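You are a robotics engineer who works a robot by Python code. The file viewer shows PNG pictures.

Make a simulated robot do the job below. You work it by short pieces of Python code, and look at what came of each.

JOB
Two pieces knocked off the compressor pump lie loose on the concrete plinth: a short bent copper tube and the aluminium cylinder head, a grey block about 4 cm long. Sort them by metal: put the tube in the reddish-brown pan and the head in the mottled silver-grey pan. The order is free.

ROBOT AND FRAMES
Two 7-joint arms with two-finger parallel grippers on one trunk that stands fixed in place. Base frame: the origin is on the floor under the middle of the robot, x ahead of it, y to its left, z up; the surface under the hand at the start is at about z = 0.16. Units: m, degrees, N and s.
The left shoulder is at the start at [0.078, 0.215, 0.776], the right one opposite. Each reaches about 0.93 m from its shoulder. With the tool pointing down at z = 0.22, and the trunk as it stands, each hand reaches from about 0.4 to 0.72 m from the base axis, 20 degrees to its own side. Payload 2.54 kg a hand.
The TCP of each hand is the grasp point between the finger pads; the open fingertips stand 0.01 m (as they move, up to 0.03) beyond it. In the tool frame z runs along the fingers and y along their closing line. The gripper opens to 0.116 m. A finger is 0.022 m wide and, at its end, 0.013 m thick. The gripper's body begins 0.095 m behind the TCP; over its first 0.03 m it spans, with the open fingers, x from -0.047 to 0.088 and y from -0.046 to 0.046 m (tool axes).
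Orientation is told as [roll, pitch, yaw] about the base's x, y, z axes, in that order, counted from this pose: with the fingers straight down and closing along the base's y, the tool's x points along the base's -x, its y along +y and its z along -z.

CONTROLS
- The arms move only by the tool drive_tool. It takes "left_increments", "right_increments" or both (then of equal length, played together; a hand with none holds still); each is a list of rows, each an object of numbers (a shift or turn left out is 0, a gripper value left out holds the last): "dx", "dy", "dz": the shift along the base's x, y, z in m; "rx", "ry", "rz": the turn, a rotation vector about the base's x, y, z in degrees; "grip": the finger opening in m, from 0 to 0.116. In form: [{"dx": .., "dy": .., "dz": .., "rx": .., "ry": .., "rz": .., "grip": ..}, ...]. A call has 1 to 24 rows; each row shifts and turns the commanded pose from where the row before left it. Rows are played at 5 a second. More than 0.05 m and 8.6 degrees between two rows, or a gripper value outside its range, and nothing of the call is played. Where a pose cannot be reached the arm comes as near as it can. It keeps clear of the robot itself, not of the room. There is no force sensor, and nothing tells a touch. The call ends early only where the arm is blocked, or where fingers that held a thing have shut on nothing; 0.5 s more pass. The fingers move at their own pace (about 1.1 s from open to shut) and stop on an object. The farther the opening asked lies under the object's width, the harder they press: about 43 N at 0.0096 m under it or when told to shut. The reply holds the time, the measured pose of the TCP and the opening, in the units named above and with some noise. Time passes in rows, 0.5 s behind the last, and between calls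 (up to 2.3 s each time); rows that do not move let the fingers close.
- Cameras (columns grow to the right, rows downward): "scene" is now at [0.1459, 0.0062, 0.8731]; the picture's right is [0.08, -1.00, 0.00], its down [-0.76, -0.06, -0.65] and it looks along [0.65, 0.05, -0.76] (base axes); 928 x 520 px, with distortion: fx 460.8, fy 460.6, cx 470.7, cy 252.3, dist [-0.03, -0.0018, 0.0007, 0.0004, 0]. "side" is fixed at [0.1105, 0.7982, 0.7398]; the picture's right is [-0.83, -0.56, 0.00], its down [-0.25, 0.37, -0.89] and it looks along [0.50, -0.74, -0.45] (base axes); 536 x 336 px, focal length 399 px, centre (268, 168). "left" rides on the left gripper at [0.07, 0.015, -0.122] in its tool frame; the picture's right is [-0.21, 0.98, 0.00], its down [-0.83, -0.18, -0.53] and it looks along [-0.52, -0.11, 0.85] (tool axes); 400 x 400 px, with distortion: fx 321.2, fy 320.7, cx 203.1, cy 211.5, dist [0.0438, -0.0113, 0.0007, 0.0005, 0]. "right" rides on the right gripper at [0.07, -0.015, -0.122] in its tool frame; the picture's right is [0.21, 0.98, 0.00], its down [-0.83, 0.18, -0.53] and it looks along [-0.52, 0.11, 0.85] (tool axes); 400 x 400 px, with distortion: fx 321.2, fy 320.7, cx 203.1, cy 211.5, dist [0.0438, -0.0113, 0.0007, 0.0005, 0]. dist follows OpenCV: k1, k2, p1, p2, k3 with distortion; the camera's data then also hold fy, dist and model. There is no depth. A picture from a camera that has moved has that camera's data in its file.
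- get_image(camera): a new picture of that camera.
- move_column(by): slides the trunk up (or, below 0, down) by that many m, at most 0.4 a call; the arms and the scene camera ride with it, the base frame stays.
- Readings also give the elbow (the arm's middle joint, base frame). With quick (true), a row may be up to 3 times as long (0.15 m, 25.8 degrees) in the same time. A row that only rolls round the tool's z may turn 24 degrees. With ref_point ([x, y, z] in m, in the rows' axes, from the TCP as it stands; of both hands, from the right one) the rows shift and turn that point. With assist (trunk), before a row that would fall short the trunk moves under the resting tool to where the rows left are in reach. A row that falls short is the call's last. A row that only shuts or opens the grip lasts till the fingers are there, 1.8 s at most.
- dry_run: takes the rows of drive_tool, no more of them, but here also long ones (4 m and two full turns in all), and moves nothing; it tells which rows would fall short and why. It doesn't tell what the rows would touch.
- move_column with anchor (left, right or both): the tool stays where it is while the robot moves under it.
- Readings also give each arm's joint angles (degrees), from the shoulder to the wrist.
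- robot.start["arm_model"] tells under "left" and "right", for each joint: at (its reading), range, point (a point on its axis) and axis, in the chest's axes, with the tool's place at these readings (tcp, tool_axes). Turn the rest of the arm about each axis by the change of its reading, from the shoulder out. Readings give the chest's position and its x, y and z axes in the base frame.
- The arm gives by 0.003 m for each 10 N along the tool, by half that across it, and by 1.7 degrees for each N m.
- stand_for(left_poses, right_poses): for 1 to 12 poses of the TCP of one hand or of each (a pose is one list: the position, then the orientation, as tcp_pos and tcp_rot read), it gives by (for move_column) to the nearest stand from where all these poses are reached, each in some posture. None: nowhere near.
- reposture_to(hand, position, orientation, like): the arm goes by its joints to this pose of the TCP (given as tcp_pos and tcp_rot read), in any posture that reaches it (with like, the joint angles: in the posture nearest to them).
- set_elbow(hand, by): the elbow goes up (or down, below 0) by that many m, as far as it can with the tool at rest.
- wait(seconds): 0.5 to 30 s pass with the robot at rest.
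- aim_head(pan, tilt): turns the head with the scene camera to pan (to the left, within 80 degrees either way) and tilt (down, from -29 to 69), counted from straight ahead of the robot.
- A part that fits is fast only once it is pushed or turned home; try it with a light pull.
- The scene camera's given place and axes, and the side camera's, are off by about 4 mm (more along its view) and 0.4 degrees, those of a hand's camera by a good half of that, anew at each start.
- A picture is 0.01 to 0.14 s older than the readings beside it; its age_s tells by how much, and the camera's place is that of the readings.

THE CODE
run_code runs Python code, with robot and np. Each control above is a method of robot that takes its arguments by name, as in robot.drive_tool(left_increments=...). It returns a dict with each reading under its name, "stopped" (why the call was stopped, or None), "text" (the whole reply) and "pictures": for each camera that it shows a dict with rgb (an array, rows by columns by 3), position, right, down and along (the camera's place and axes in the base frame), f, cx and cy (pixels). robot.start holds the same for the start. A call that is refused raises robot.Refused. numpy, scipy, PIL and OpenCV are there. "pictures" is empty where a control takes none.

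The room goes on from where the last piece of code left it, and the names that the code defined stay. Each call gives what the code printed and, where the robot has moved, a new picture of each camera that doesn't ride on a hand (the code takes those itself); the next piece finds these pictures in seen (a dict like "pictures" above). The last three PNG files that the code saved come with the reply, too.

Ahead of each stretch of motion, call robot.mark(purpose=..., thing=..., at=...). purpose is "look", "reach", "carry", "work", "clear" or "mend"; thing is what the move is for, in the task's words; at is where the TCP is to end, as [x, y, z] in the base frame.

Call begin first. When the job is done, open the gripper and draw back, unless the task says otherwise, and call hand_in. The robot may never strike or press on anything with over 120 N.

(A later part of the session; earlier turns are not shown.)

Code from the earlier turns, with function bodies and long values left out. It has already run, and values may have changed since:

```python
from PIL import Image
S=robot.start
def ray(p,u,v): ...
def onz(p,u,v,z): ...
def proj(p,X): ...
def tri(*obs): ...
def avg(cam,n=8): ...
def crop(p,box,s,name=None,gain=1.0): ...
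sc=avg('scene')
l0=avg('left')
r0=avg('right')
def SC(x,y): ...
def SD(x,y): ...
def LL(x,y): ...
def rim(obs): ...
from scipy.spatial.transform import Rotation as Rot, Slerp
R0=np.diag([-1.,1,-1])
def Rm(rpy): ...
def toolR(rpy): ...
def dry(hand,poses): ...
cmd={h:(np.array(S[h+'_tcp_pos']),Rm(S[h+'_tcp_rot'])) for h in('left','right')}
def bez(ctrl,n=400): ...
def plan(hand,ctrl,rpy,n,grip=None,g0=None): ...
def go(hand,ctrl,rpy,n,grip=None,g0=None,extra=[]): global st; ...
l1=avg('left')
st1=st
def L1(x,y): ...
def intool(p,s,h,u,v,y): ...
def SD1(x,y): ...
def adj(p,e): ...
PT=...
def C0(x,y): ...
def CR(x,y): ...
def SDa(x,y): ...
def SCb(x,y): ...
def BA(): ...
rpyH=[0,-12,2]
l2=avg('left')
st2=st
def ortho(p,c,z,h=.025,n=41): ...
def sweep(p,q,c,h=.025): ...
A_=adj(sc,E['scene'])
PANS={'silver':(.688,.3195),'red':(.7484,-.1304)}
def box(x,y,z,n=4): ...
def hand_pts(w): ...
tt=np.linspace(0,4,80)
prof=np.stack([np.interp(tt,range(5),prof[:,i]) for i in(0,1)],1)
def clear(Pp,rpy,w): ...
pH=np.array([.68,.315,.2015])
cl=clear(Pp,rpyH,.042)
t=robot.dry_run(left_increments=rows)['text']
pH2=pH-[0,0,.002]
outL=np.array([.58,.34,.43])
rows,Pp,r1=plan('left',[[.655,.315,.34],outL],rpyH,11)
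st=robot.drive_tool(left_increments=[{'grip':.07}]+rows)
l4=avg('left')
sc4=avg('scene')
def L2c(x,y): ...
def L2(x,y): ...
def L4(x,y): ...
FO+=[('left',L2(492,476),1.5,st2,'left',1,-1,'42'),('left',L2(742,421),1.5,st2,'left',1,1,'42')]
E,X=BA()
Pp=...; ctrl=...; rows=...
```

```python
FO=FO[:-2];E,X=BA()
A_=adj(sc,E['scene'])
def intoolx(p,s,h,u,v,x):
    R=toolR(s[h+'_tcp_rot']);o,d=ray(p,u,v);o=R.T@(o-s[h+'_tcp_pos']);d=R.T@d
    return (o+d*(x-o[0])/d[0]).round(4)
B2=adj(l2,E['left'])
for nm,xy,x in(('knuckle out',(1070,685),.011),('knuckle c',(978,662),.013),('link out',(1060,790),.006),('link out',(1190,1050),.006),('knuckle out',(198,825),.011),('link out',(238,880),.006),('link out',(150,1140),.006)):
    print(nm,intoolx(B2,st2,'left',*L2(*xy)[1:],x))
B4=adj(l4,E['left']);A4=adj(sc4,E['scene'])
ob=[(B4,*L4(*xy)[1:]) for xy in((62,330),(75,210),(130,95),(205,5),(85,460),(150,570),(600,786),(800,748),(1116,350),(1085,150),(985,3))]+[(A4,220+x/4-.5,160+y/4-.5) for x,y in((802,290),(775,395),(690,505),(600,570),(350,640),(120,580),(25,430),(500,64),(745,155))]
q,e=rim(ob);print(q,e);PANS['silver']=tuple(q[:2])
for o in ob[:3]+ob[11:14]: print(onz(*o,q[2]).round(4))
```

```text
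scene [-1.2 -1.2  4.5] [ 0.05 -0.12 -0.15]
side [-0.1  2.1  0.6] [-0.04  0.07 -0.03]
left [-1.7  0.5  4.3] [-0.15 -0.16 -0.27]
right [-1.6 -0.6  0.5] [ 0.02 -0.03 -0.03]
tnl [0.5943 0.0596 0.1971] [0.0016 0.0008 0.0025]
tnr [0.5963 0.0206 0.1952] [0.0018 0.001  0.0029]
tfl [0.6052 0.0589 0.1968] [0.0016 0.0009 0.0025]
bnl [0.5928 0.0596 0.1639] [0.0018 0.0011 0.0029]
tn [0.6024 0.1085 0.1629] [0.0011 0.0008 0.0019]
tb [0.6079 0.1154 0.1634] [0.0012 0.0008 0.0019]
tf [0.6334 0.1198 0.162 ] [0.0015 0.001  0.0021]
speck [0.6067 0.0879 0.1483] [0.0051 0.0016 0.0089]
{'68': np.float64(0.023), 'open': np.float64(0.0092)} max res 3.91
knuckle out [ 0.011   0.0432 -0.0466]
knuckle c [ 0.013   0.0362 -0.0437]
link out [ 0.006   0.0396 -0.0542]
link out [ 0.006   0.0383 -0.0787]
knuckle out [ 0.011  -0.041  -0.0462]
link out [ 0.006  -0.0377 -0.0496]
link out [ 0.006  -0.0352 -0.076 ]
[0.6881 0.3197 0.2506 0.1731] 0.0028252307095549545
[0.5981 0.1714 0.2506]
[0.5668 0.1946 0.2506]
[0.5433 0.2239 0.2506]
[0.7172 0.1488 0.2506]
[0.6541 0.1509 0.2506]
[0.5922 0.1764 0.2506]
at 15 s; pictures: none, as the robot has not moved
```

```python
def hand_pts(w):
    k=max(.035,w/2+.019)
    return np.vstack([box((-.012,.012),(-w/2-.014,w/2+.014),(0,.03)),box((-.014,.014),(-w/2-.023,w/2+.023),(-.052,.01)),box((-.008,.008),(-k,k),(-.095,-.05)),box((-.047,.03),(-.046,.046),(-.16,-.095)),box((.05,.1),(-.04,.04),(-.15,-.1))])
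rpyT=[0,-15,7];zT=toolR(rpyT)[:,2]
gT=np.array([.6226,.1173,.1628])-zT*.029;preT=gT-zT*.028
ctrl=[[.58,-.02,.42],[.572,.098,.35],preT]
rows,Pp,_=plan('right',ctrl,rpyT,20,.026,2);cl=clear(Pp,rpyT,.026);print(np.c_[Pp.round(3),cl],clear([gT],rpyT,.026),gT)
d=gT-preT
t=robot.dry_run(right_increments=rows+[dict(dx=d[0],dy=d[1],dz=d[2]-.005)])['text'];print(t)
if min(cl)>=.009 and 'every row' in t:
    robot.mark(purpose='reach',thing='bent copper tube',at=gT.round(4).tolist())
    go('right',ctrl,rpyT,20,.026,2)
    r5=avg('right');l5=avg('left');sd5=avg('side');sc5=avg('scene');st5=st
    crop(r5,(100,70,300,270),6,'a.png',1.6)
    crop(l5,(0,0,130,160),7,'b.png',1.5)
    crop(sd5,(220,150,300,240),11,'c.png',1.5)
```

```text
[[ 0.631 -0.214  0.482  0.198]
 [ 0.629 -0.207  0.479  0.196]
 [ 0.627 -0.196  0.476  0.193]
 [ 0.623 -0.181  0.471  0.189]
 [ 0.618 -0.163  0.465  0.184]
 [ 0.613 -0.142  0.457  0.176]
 [ 0.608 -0.118  0.448  0.166]
 [ 0.603 -0.092  0.437  0.153]
 [ 0.598 -0.065  0.425  0.141]
 [ 0.593 -0.037  0.411  0.126]
 [ 0.589 -0.01   0.394  0.111]
 [ 0.587  0.017  0.376  0.095]
 [ 0.586  0.041  0.356  0.082]
 [ 0.586  0.062  0.335  0.071]
 [ 0.588  0.08   0.312  0.061]
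 [ 0.592  0.093  0.29   0.038]
 [ 0.595  0.102  0.27   0.023]
 [ 0.599  0.108  0.252  0.014]
 [ 0.603  0.112  0.237  0.011]
 [ 0.606  0.114  0.225  0.01 ]
 [ 0.608  0.116  0.218  0.009]] [0.01] [0.61515019 0.11638528 0.19081185]
every row is in reach
None time: 19.0
left_tcp_pos: [0.5802, 0.3386, 0.4301]
left_tcp_rot: [-0.1, -11.9, 1.9]
left_width: 0.0695
left_joint angles: [73.8, 62.7, -87.7, 97.9, 73.1, -69.6, 40.0]
left_elbow: [0.2517, 0.5216, 0.7284]
right_tcp_pos: [0.6065, 0.117, 0.2172]
right_tcp_rot: [-0.2, -14.8, 6.7]
right_width: 0.0256
right_joint angles: [48.6, -10.1, -74.3, 40.7, 34.4, -63.3, 49.4]
right_elbow: [0.3383, -0.1323, 0.5562]
right joints allow a turn about the tool's z of: [140.0, -230.0]
trunk travel left (down, up): [-0.013, 0.276]
chest position: [0.0484, 0.0011, 0.7764]
chest axes: [[1.0, 0.0, 0.0], [0.0, 1.0, 0.0], [0.0, 0.0, 1.0]]
head pan, tilt: [4.6, 49.6]
at 19 s; pictures: scene, side, a.png, b.png, c.png
```

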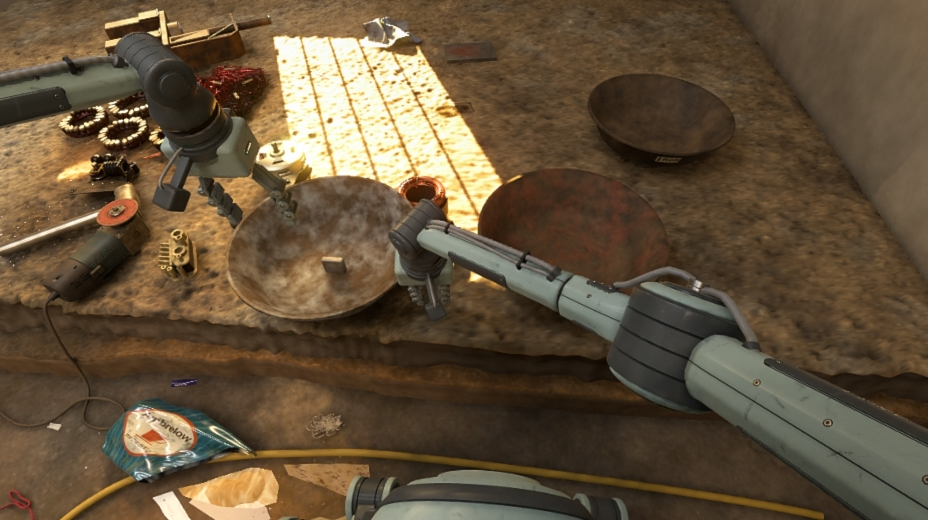

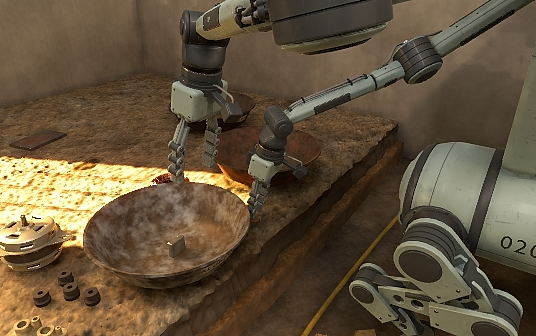

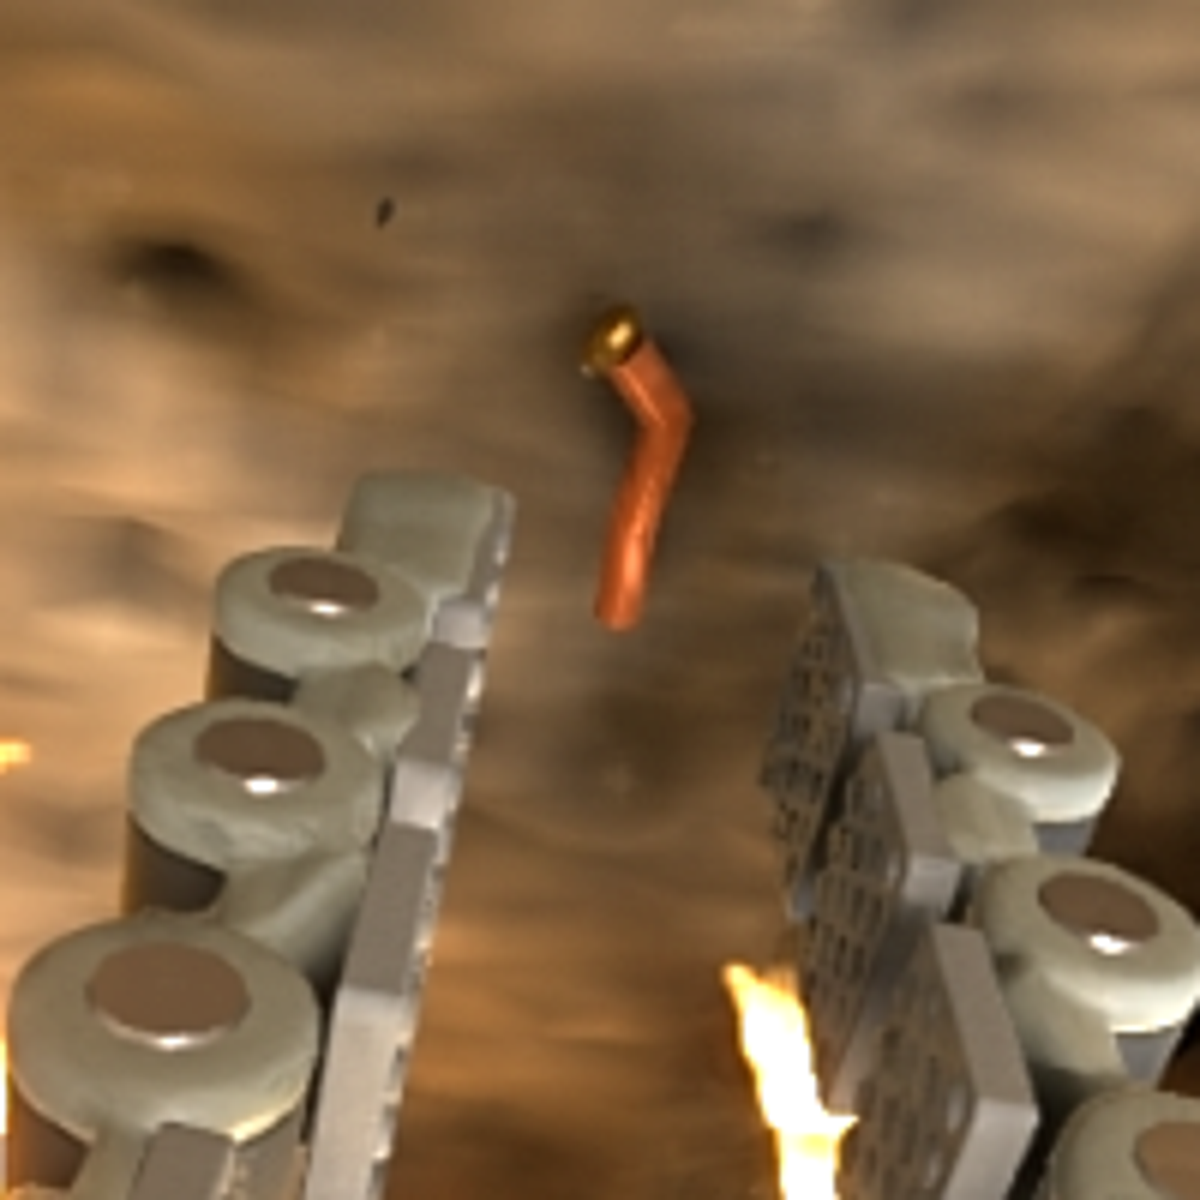

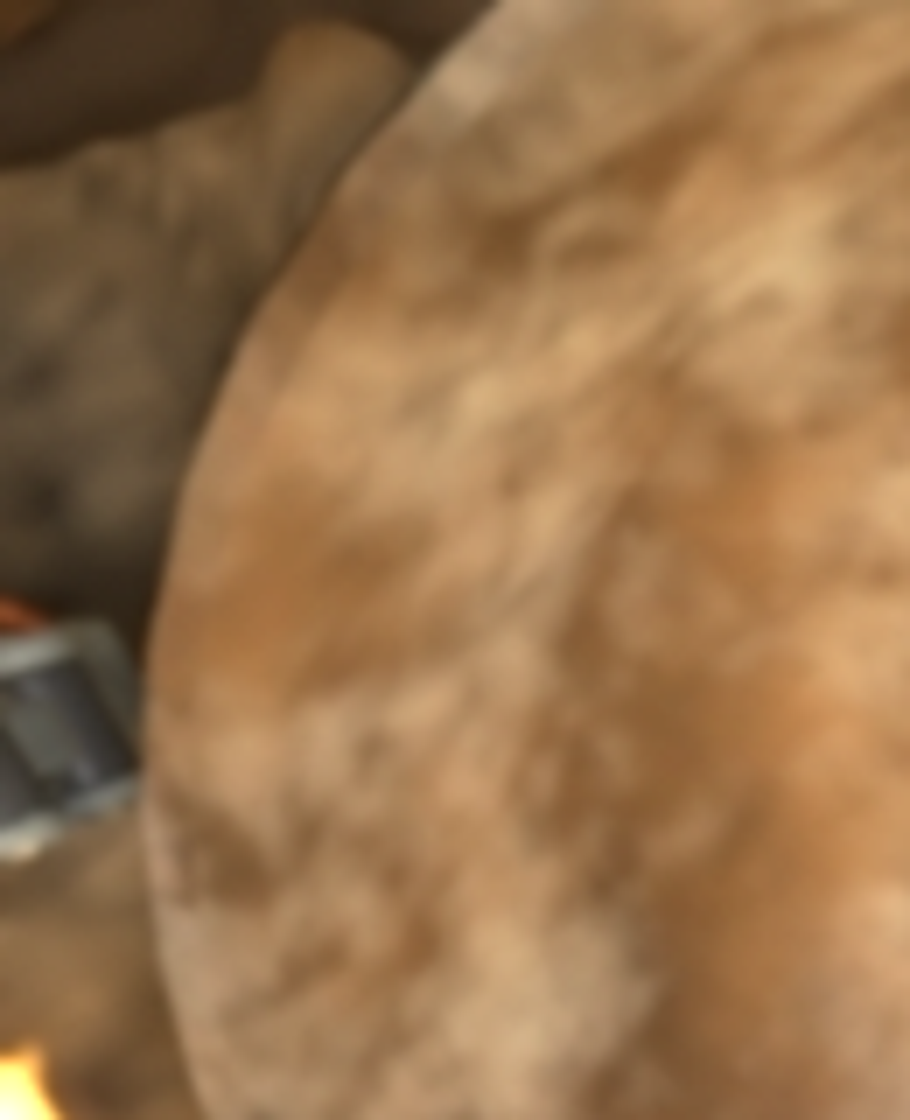

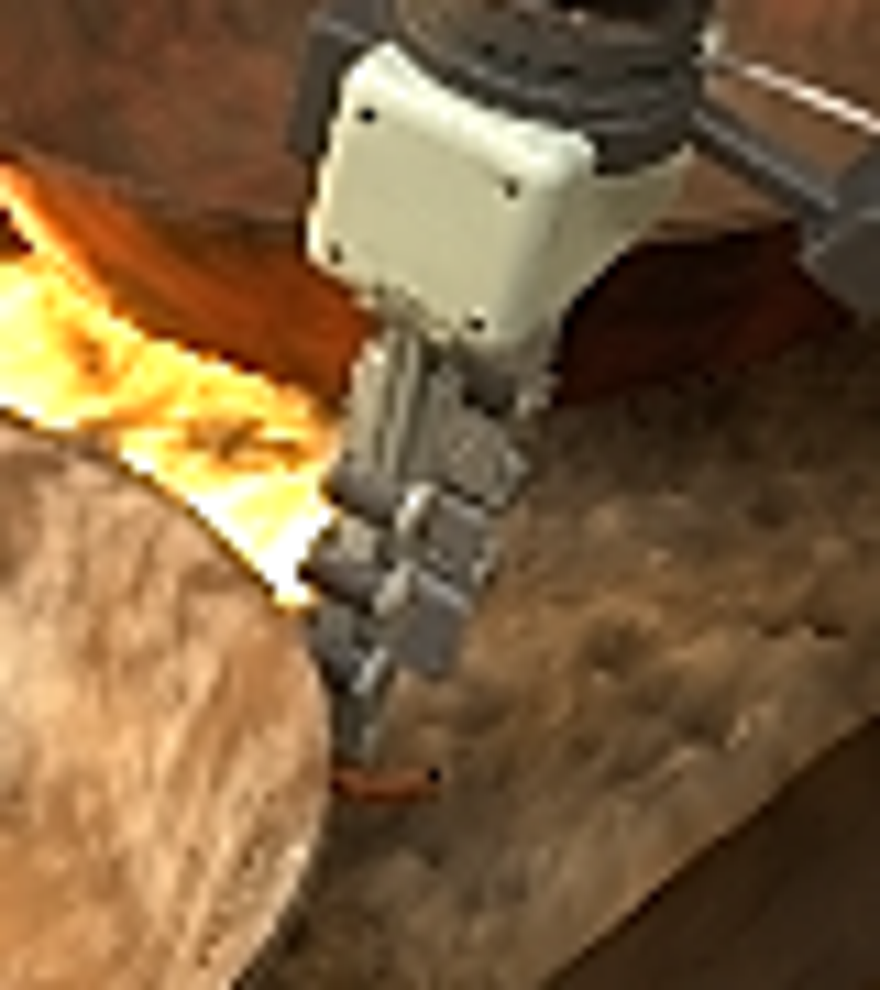

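```python
def R5(x,y): return (r5,100+x/6-.5,70+y/6-.5)
def SD5(x,y): return (sd5,220+x/11-.5,150+y/11-.5)
# pose of the tool at picture time, from the camera's data
def pose_from_cam(p,p0,h,w):
    Rt0=toolR(S[h+'_tcp_rot']);A0=np.stack([p0['right'],p0['down'],p0['along']],1);M=Rt0.T@A0;o=Rt0.T@(p0['position']-np.array(S[h+'_tcp_pos']))
    A=np.stack([p['right'],p['down'],p['along']],1);Rt=A@M.T
    return {h+'_tcp_pos':p['position']-Rt@o,h+'_tcp_rot':Rot.from_matrix(Rt@R0).as_euler('xyz',degrees=True),h+'_width':w}
s5=pose_from_cam(r5,r0,'right',.0256);print(s5)
s1=pose_from_cam(l1,l0,'left',.0681);print(s1);print(pose_from_cam(l2,l0,'left',.042))
FO=[f[:3]+((s1,) if f[3] is st1 else (f[3],))+f[4:] for f in FO]
PT['tn'].append(('right',R5(614,339),.7));PT['tb'].append(('right',R5(668,420),1));PT['tf'].append(('right',R5(617,618),1));PT['speck'].append(('right',R5(384,212),.7))
FO+=[('right',R5(515,493),.8,s5,'right',1,-1,'26'),('right',R5(820,563),.8,s5,'right',1,1,'26'),('right',R5(760,778),1,s5,'right',-1,1,'26'),
('side',SD5(432,680),.6,s5,'right',1,-1,'26'),('side',SD5(372,765),.8,s5,'right',1,1,'26')]
E,X=BA()
for k in('tn','tb','tf'): print(k,(toolR(s5['right_tcp_rot']).T@(X[k]-s5['right_tcp_pos'])).round(4))
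```

```text
{'right_tcp_pos': array([0.60772322, 0.1150031 , 0.21726429]), 'right_tcp_rot': array([ -0.18035886, -14.91792342,   6.8128876 ]), 'right_width': 0.0256}
{'left_tcp_pos': array([0.58117663, 0.03897295, 0.2598789 ]), 'left_tcp_rot': array([  0.20814189, -11.76175172,   0.81390296]), 'left_width': 0.0681}
{'left_tcp_pos': array([0.59770155, 0.04076203, 0.19674534]), 'left_tcp_rot': array([ -0.3272463 , -12.01990405,   1.98104707]), 'left_width': 0.042}
scene [-0.9 -1.2  6.6] [ 0.12 -0.07 -0.09]
side [0.1 1.8 2.2] [-0.04  0.02  0.03]
left [-1.6  0.8  5.3] [-0.29 -0.22 -0.19]
right [-1.5 -0.6  0.5] [ 0.07 -0.01 -0.01]
tnl [0.5956 0.0592 0.197 ] [0.0015 0.0008 0.0024]
tnr [0.5975 0.0201 0.1951] [0.0017 0.001  0.0028]
tfl [0.6065 0.0585 0.1968] [0.0015 0.0008 0.0023]
bnl [0.5942 0.0591 0.1637] [0.0017 0.001  0.0028]
tn [0.604  0.1079 0.163 ] [0.0009 0.0004 0.0018]
tb [0.6097 0.115  0.1638] [0.001  0.0005 0.0018]
tf [0.6349 0.1189 0.1623] [0.0015 0.0007 0.0021]
speck [0.6018 0.0855 0.1589] [0.0023 0.0004 0.0041]
{'26': np.float64(0.0288), '68': np.float64(0.0252), 'open': np.float64(0.0091)} max res 4.26
tn [ 0.0183 -0.0065  0.0513]
tb [ 0.0119 -0.0001  0.0522]
tf [-0.0124  0.0008  0.0601]
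at 19 s; pictures: none, as the robot has not moved
```

```python
gT=np.array([.6162,.1161,.1899])
robot.mark(purpose='reach',thing='bent copper tube',at=gT.tolist())
go('right',[gT],rpyT,5,extra=[{},{'grip':0.0}])
r6=avg('right');sd6=avg('side');st6=st
print(pose_from_cam(r6,r0,'right',st['right_width']))
crop(r6,(100,70,300,270),6,'a.png',1.6)
crop(sd6,(220,150,300,240),11,'c.png',1.5)
```

```text
None time: 21.4
left_tcp_pos: [0.5801, 0.3386, 0.4301]
left_tcp_rot: [-0.1, -11.9, 1.9]
left_width: 0.0695
left_joint angles: [73.8, 62.7, -87.7, 97.9, 73.1, -69.6, 40.0]
left_elbow: [0.2517, 0.5216, 0.7284]
right_tcp_pos: [0.6153, 0.1147, 0.1894]
right_tcp_rot: [0.0, -14.6, 6.8]
right_width: 0.0047
right_joint angles: [48.7, -15.6, -73.3, 27.2, 35.4, -56.2, 44.3]
right_elbow: [0.3331, -0.1079, 0.5609]
right joints allow a turn about the tool's z of: [130.0, -220.0]
trunk travel left (down, up): [-0.013, 0.276]
chest position: [0.0484, 0.0011, 0.7763]
chest axes: [[1.0, 0.0, 0.0], [0.0, 1.0, 0.0], [0.0, 0.0, 1.0]]
head pan, tilt: [4.6, 49.6]
{'right_tcp_pos': array([0.61570879, 0.11375444, 0.19012657]), 'right_tcp_rot': array([ -0.13068217, -14.82910931,   6.91289434]), 'right_width': 0.0047}
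at 21 s; pictures: scene, side, a.png, c.png
```

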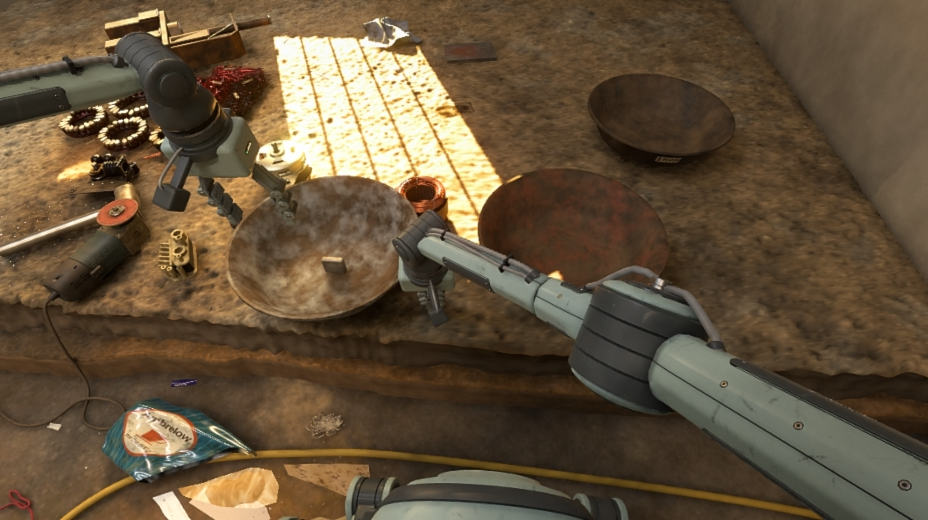

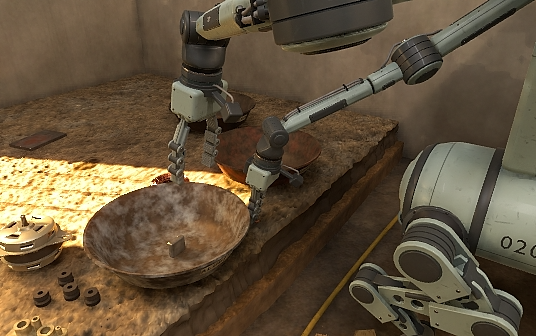

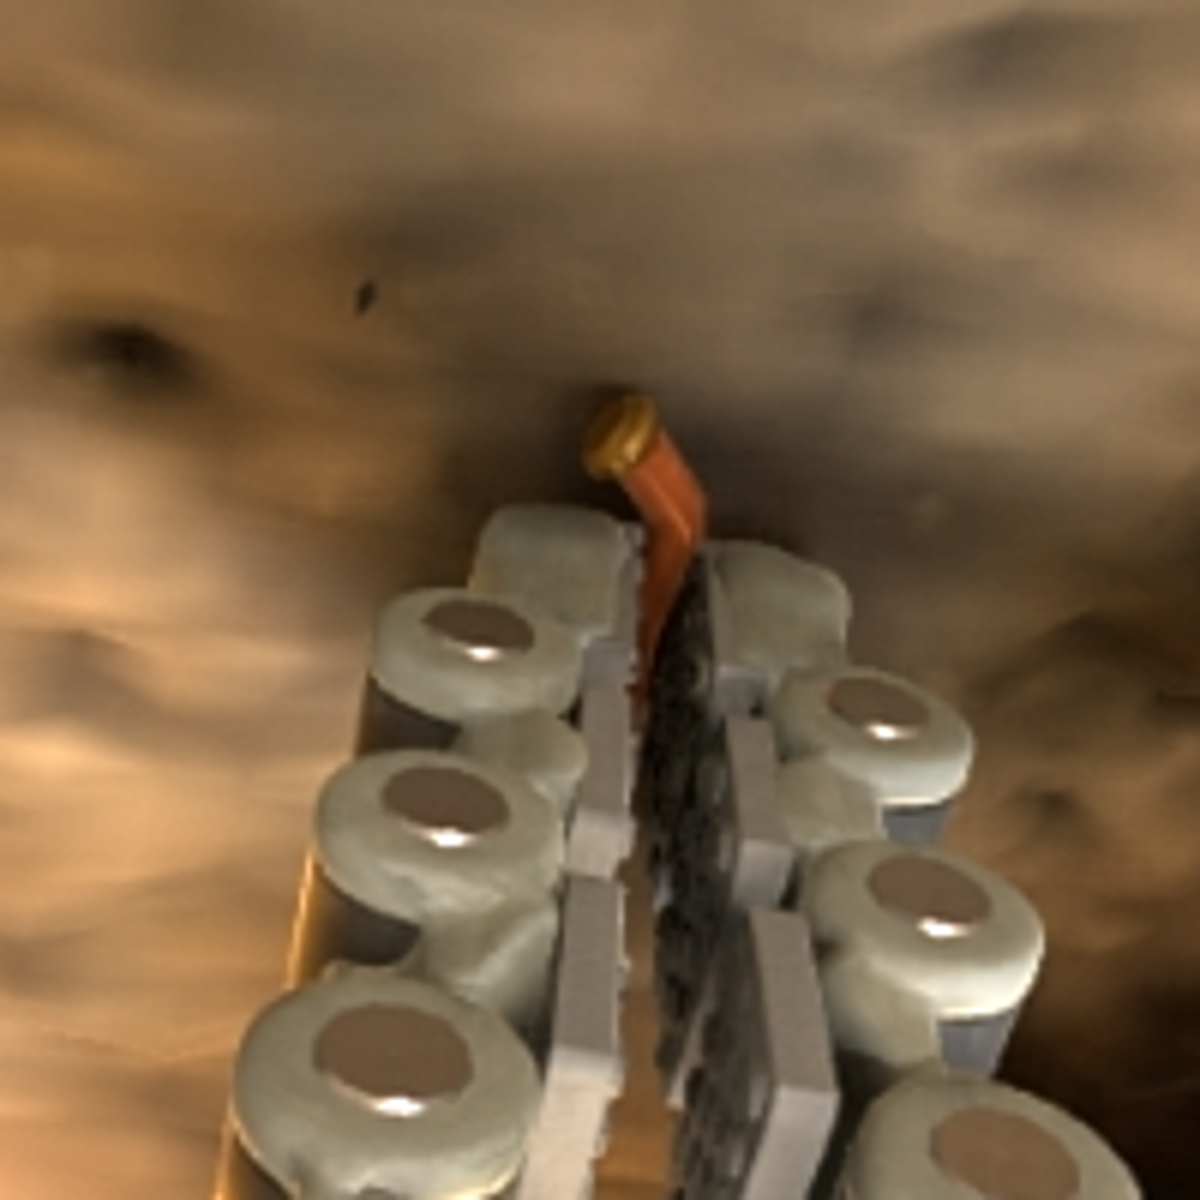

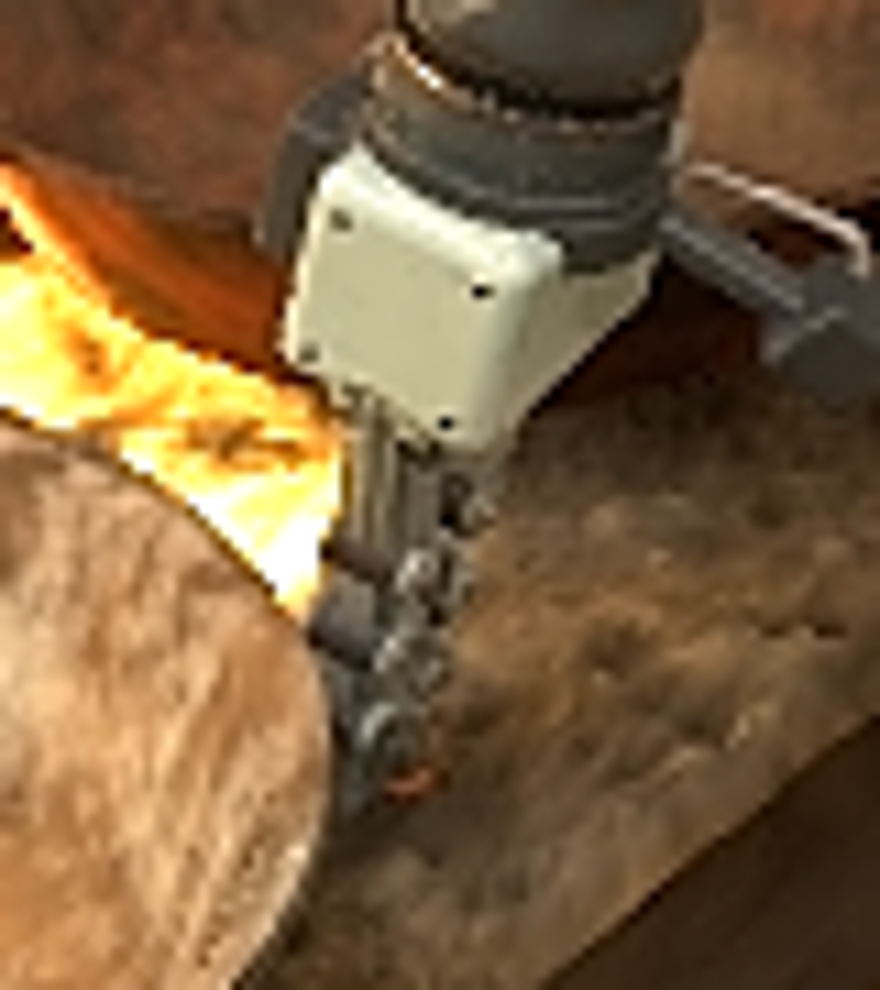

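```python
pT=np.array([.713,-.125,.1957]);rpyP=[0,-15.5,7]
ctrl=[[.575,.112,.37],[.665,-.115,.42],pT]
rows,Pp,_=plan('right',ctrl,rpyP,22);cl=clear(Pp,rpyP,.005);print(np.c_[Pp.round(3),cl])
t=robot.dry_run(right_increments=rows)['text'];print(t)
if min(cl[:-3])>=.009 and 'every row' in t:
    robot.mark(purpose='carry',thing='bent copper tube',at=pT.tolist())
    go('right',ctrl,rpyP,22)
    r7=avg('right');sd7=avg('side')
    crop(r7,(50,20,350,320),4,'a.png',1.6)
    crop(sd7,(190,80,340,230),6,'c.png',1.5)
```

```text
[[ 0.616  0.116  0.19   0.013]
 [ 0.615  0.116  0.197  0.013]
 [ 0.613  0.115  0.207  0.015]
 [ 0.61   0.113  0.22   0.018]
 [ 0.608  0.11   0.236  0.02 ]
 [ 0.606  0.104  0.254  0.024]
 [ 0.606  0.094  0.274  0.037]
 [ 0.607  0.081  0.295  0.055]
 [ 0.61   0.063  0.314  0.052]
 [ 0.616  0.041  0.33   0.053]
 [ 0.624  0.016  0.341  0.057]
 [ 0.635 -0.011  0.345  0.061]
 [ 0.646 -0.037  0.342  0.063]
 [ 0.659 -0.061  0.333  0.069]
 [ 0.67  -0.081  0.318  0.078]
 [ 0.68  -0.096  0.299  0.082]
 [ 0.689 -0.107  0.279  0.08 ]
 [ 0.696 -0.115  0.259  0.064]
 [ 0.702 -0.119  0.241  0.046]
 [ 0.706 -0.122  0.225  0.03 ]
 [ 0.709 -0.124  0.212  0.017]
 [ 0.712 -0.125  0.202  0.007]
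 [ 0.713 -0.125  0.196  0.001]]
every row is in reach
None time: 26.3
left_tcp_pos: [0.5802, 0.3386, 0.4301]
left_tcp_rot: [-0.1, -12.0, 2.0]
left_width: 0.0695
left_joint angles: [73.9, 62.7, -87.7, 97.9, 73.1, -69.7, 40.0]
left_elbow: [0.2481, 0.515, 0.7251]
right_tcp_pos: [0.7138, -0.1257, 0.1968]
right_tcp_rot: [0.1, -15.4, 7.0]
right_width: 0.0047
right_joint angles: [52.5, 5.6, -64.9, 28.0, 49.5, -51.5, 17.2]
right_elbow: [0.3581, -0.2291, 0.5685]
right joints allow a turn about the tool's z of: [160.0, -190.0]
trunk travel left (down, up): [-0.013, 0.276]
chest position: [0.0484, 0.0011, 0.776]
chest axes: [[1.0, 0.0, 0.0], [0.0, 1.0, 0.0], [0.0, 0.0, 1.0]]
head pan, tilt: [4.6, 49.6]
at 26 s; pictures: scene, side, a.png, c.png
```

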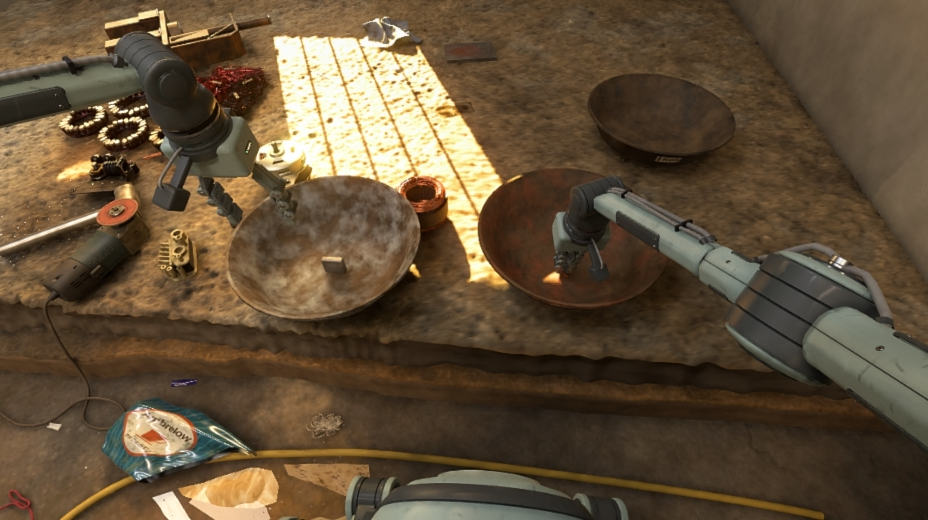

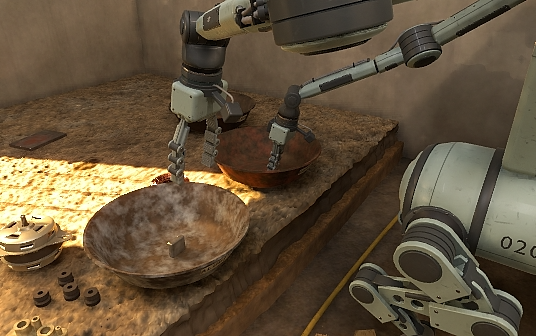

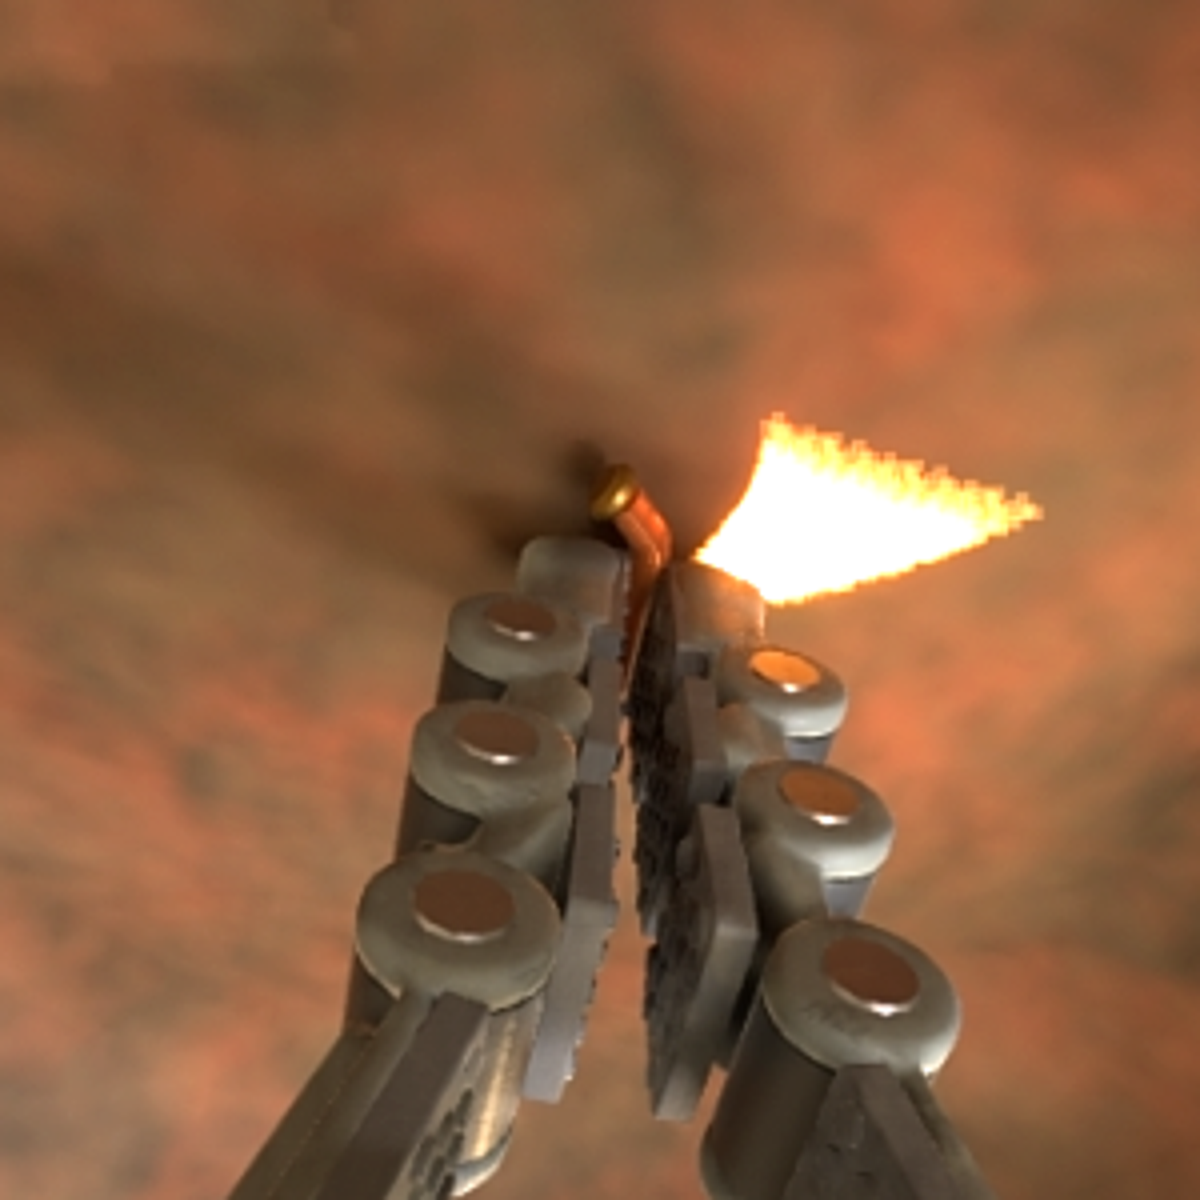

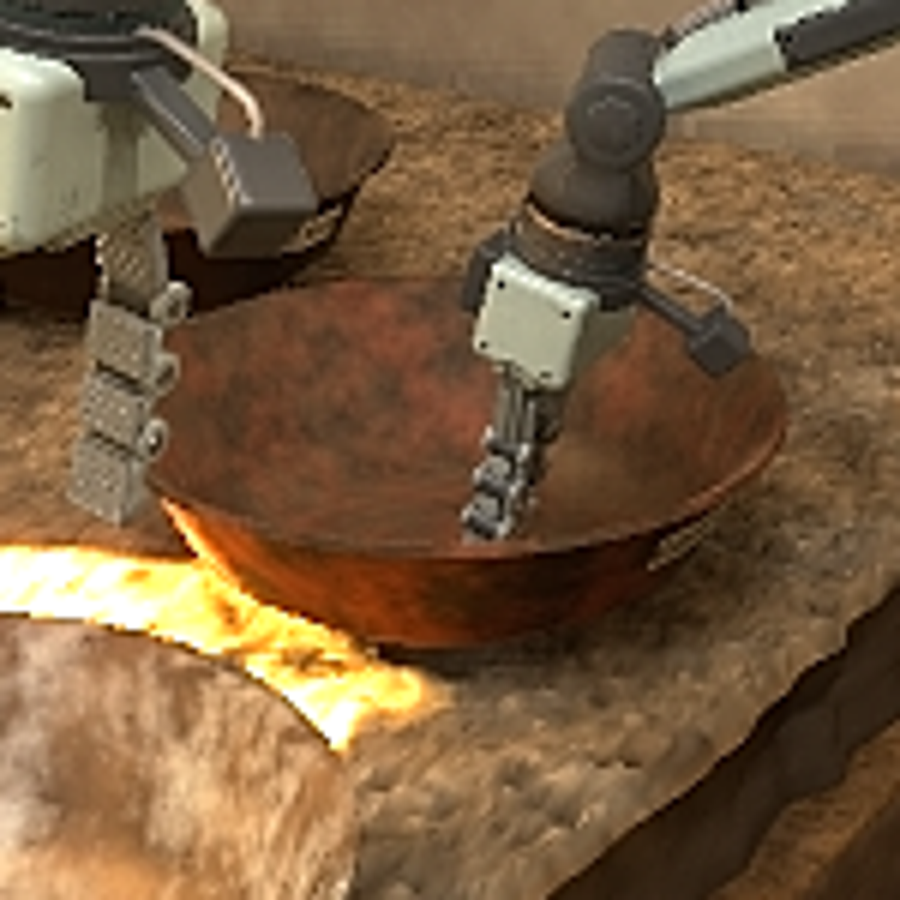

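```python
outR=np.array([.62,-.19,.43])
rows,Pp,r1=plan('right',[[.68,-.129,.33],outR],rpyP,11,.07,0)
robot.mark(purpose='clear',thing='bent copper tube',at=outR.tolist())
st=robot.drive_tool(right_increments=[{'grip':.035}]+rows);cmd['right']=(Pp[-1],r1);print(st['stopped'],st['text'])
r8=avg('right');l8=avg('left');sc8=avg('scene')
Image.fromarray(np.hstack([l8['rgb'],r8['rgb']])).resize((1600,800),Image.BICUBIC).save('a.png')
crop(sc8,(200,130,760,360),3,'b.png',1.3)
```

```text
None time: 29.6
left_tcp_pos: [0.5801, 0.3386, 0.43]
left_tcp_rot: [-0.1, -12.0, 2.0]
left_width: 0.0695
left_joint angles: [73.8, 62.7, -87.7, 97.9, 73.1, -69.6, 40.0]
left_elbow: [0.2507, 0.5157, 0.7289]
right_tcp_pos: [0.6195, -0.1901, 0.4284]
right_tcp_rot: [0.1, -15.5, 7.0]
right_width: 0.0702
right_joint angles: [54.7, 40.5, -60.4, 95.1, 54.7, -84.7, 39.1]
right_elbow: [0.3091, -0.4259, 0.627]
right joints allow a turn about the tool's z of: [200.0, -220.0]
trunk travel left (down, up): [-0.013, 0.276]
chest position: [0.0484, 0.0011, 0.7765]
chest axes: [[1.0, 0.0, 0.0], [0.0, 1.0, 0.0], [0.0, 0.0, 1.0]]
head pan, tilt: [4.6, 49.6]
at 30 s; pictures: scene, side, a.png, b.png
```

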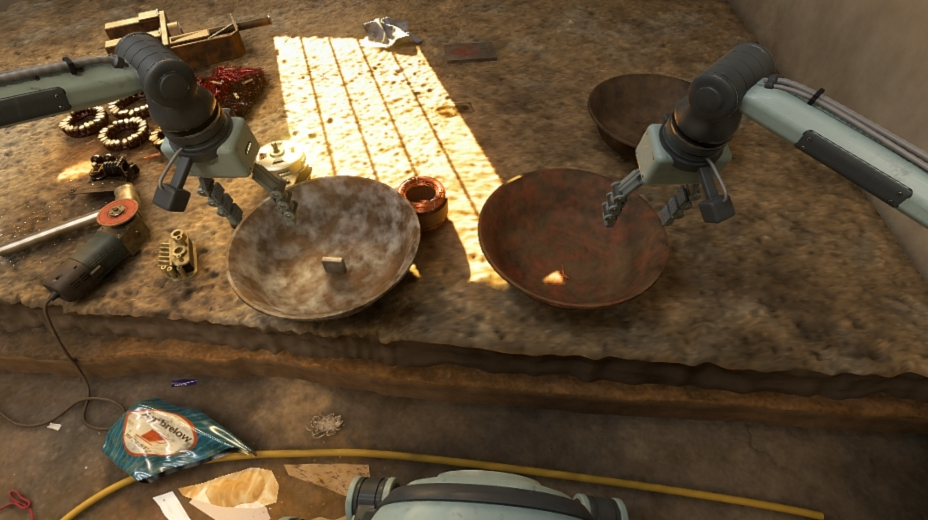

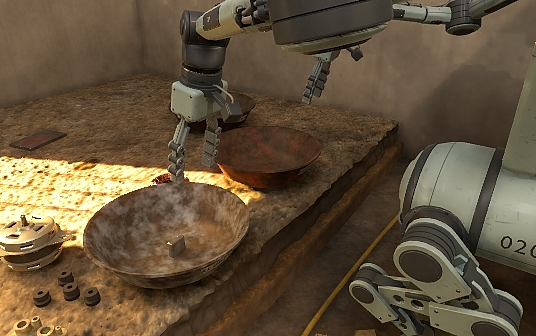

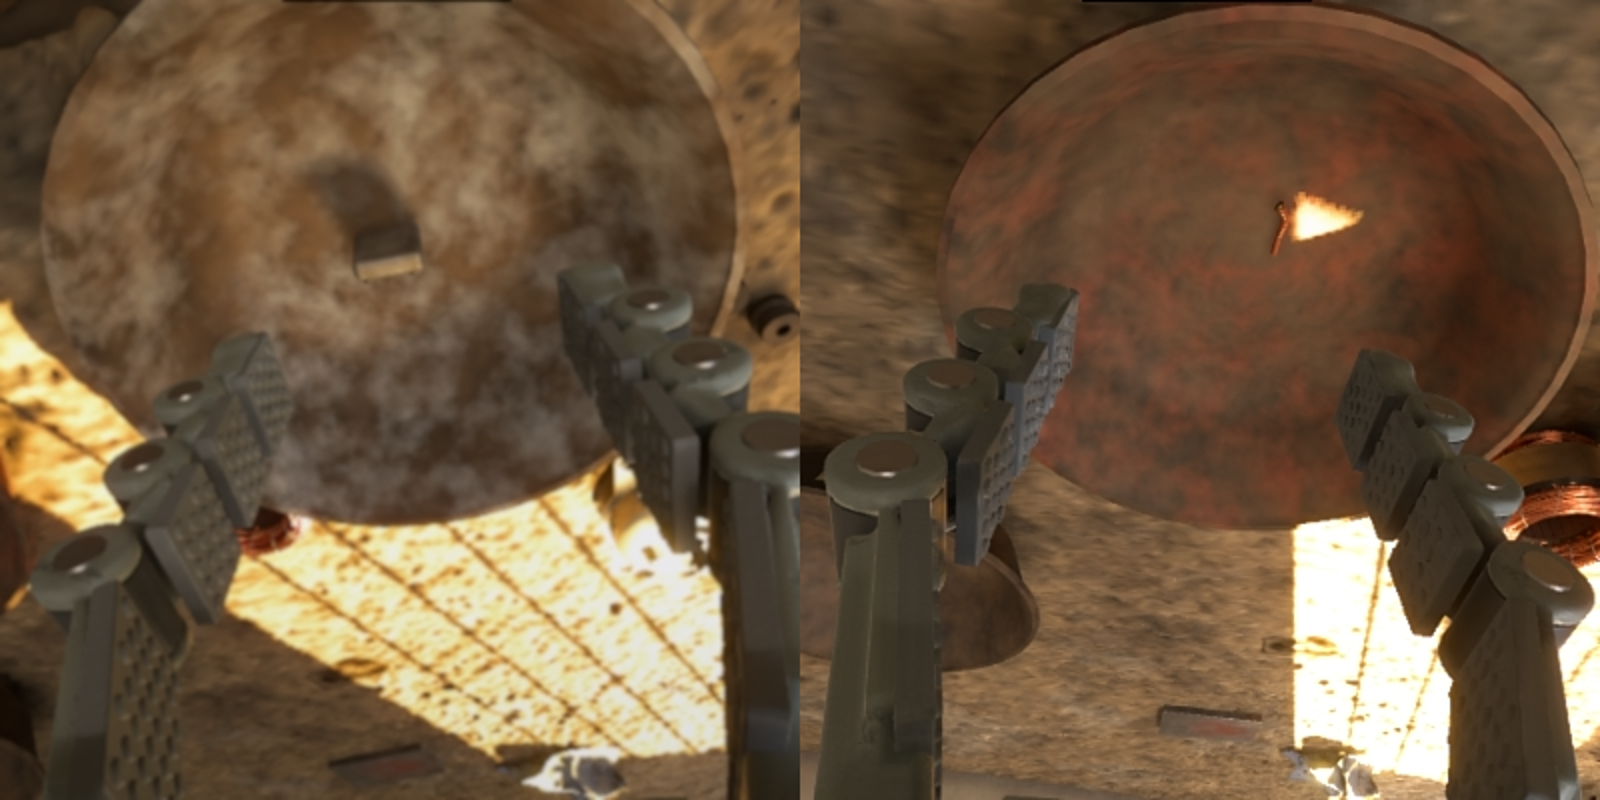

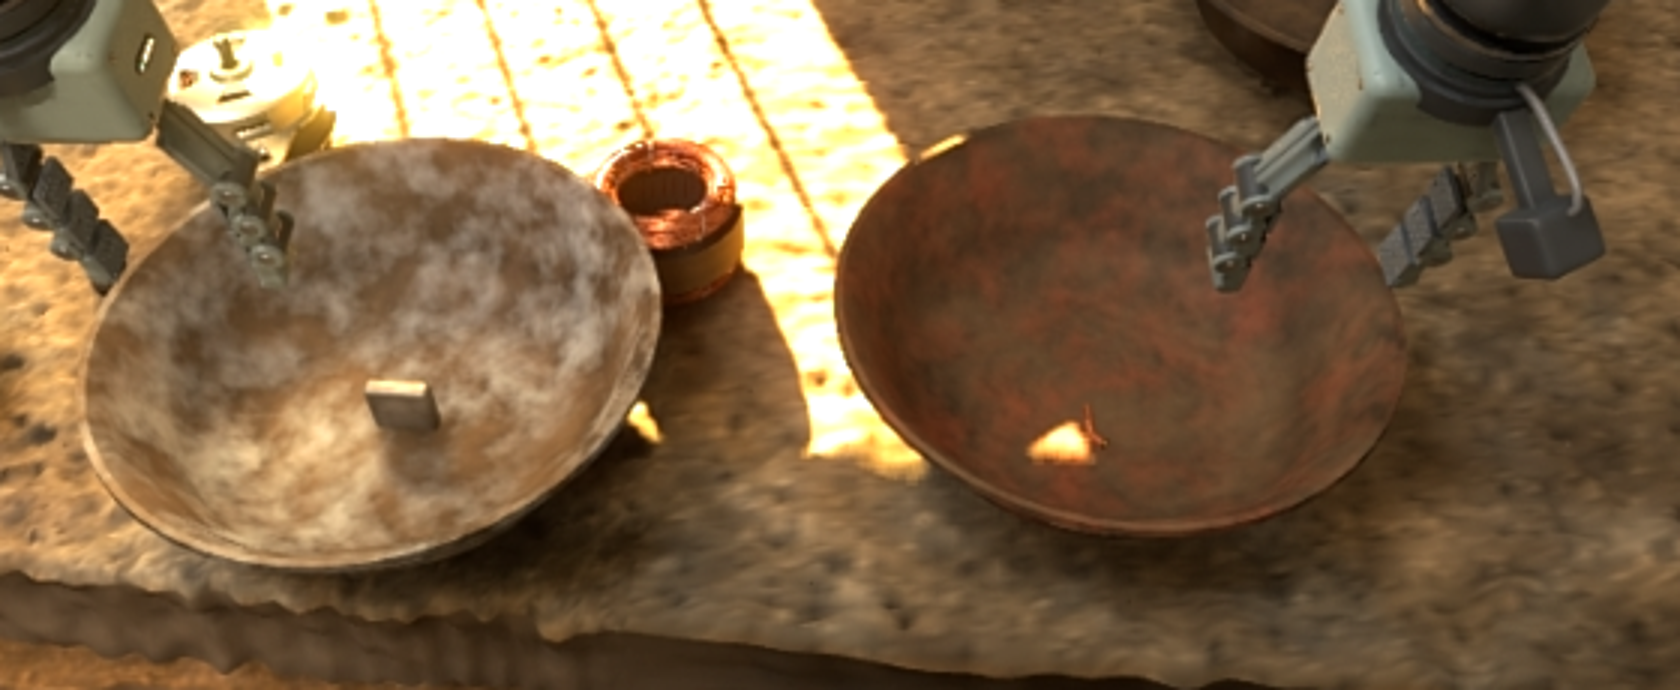

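Request:
hand_in()

```text
Handed in.
```

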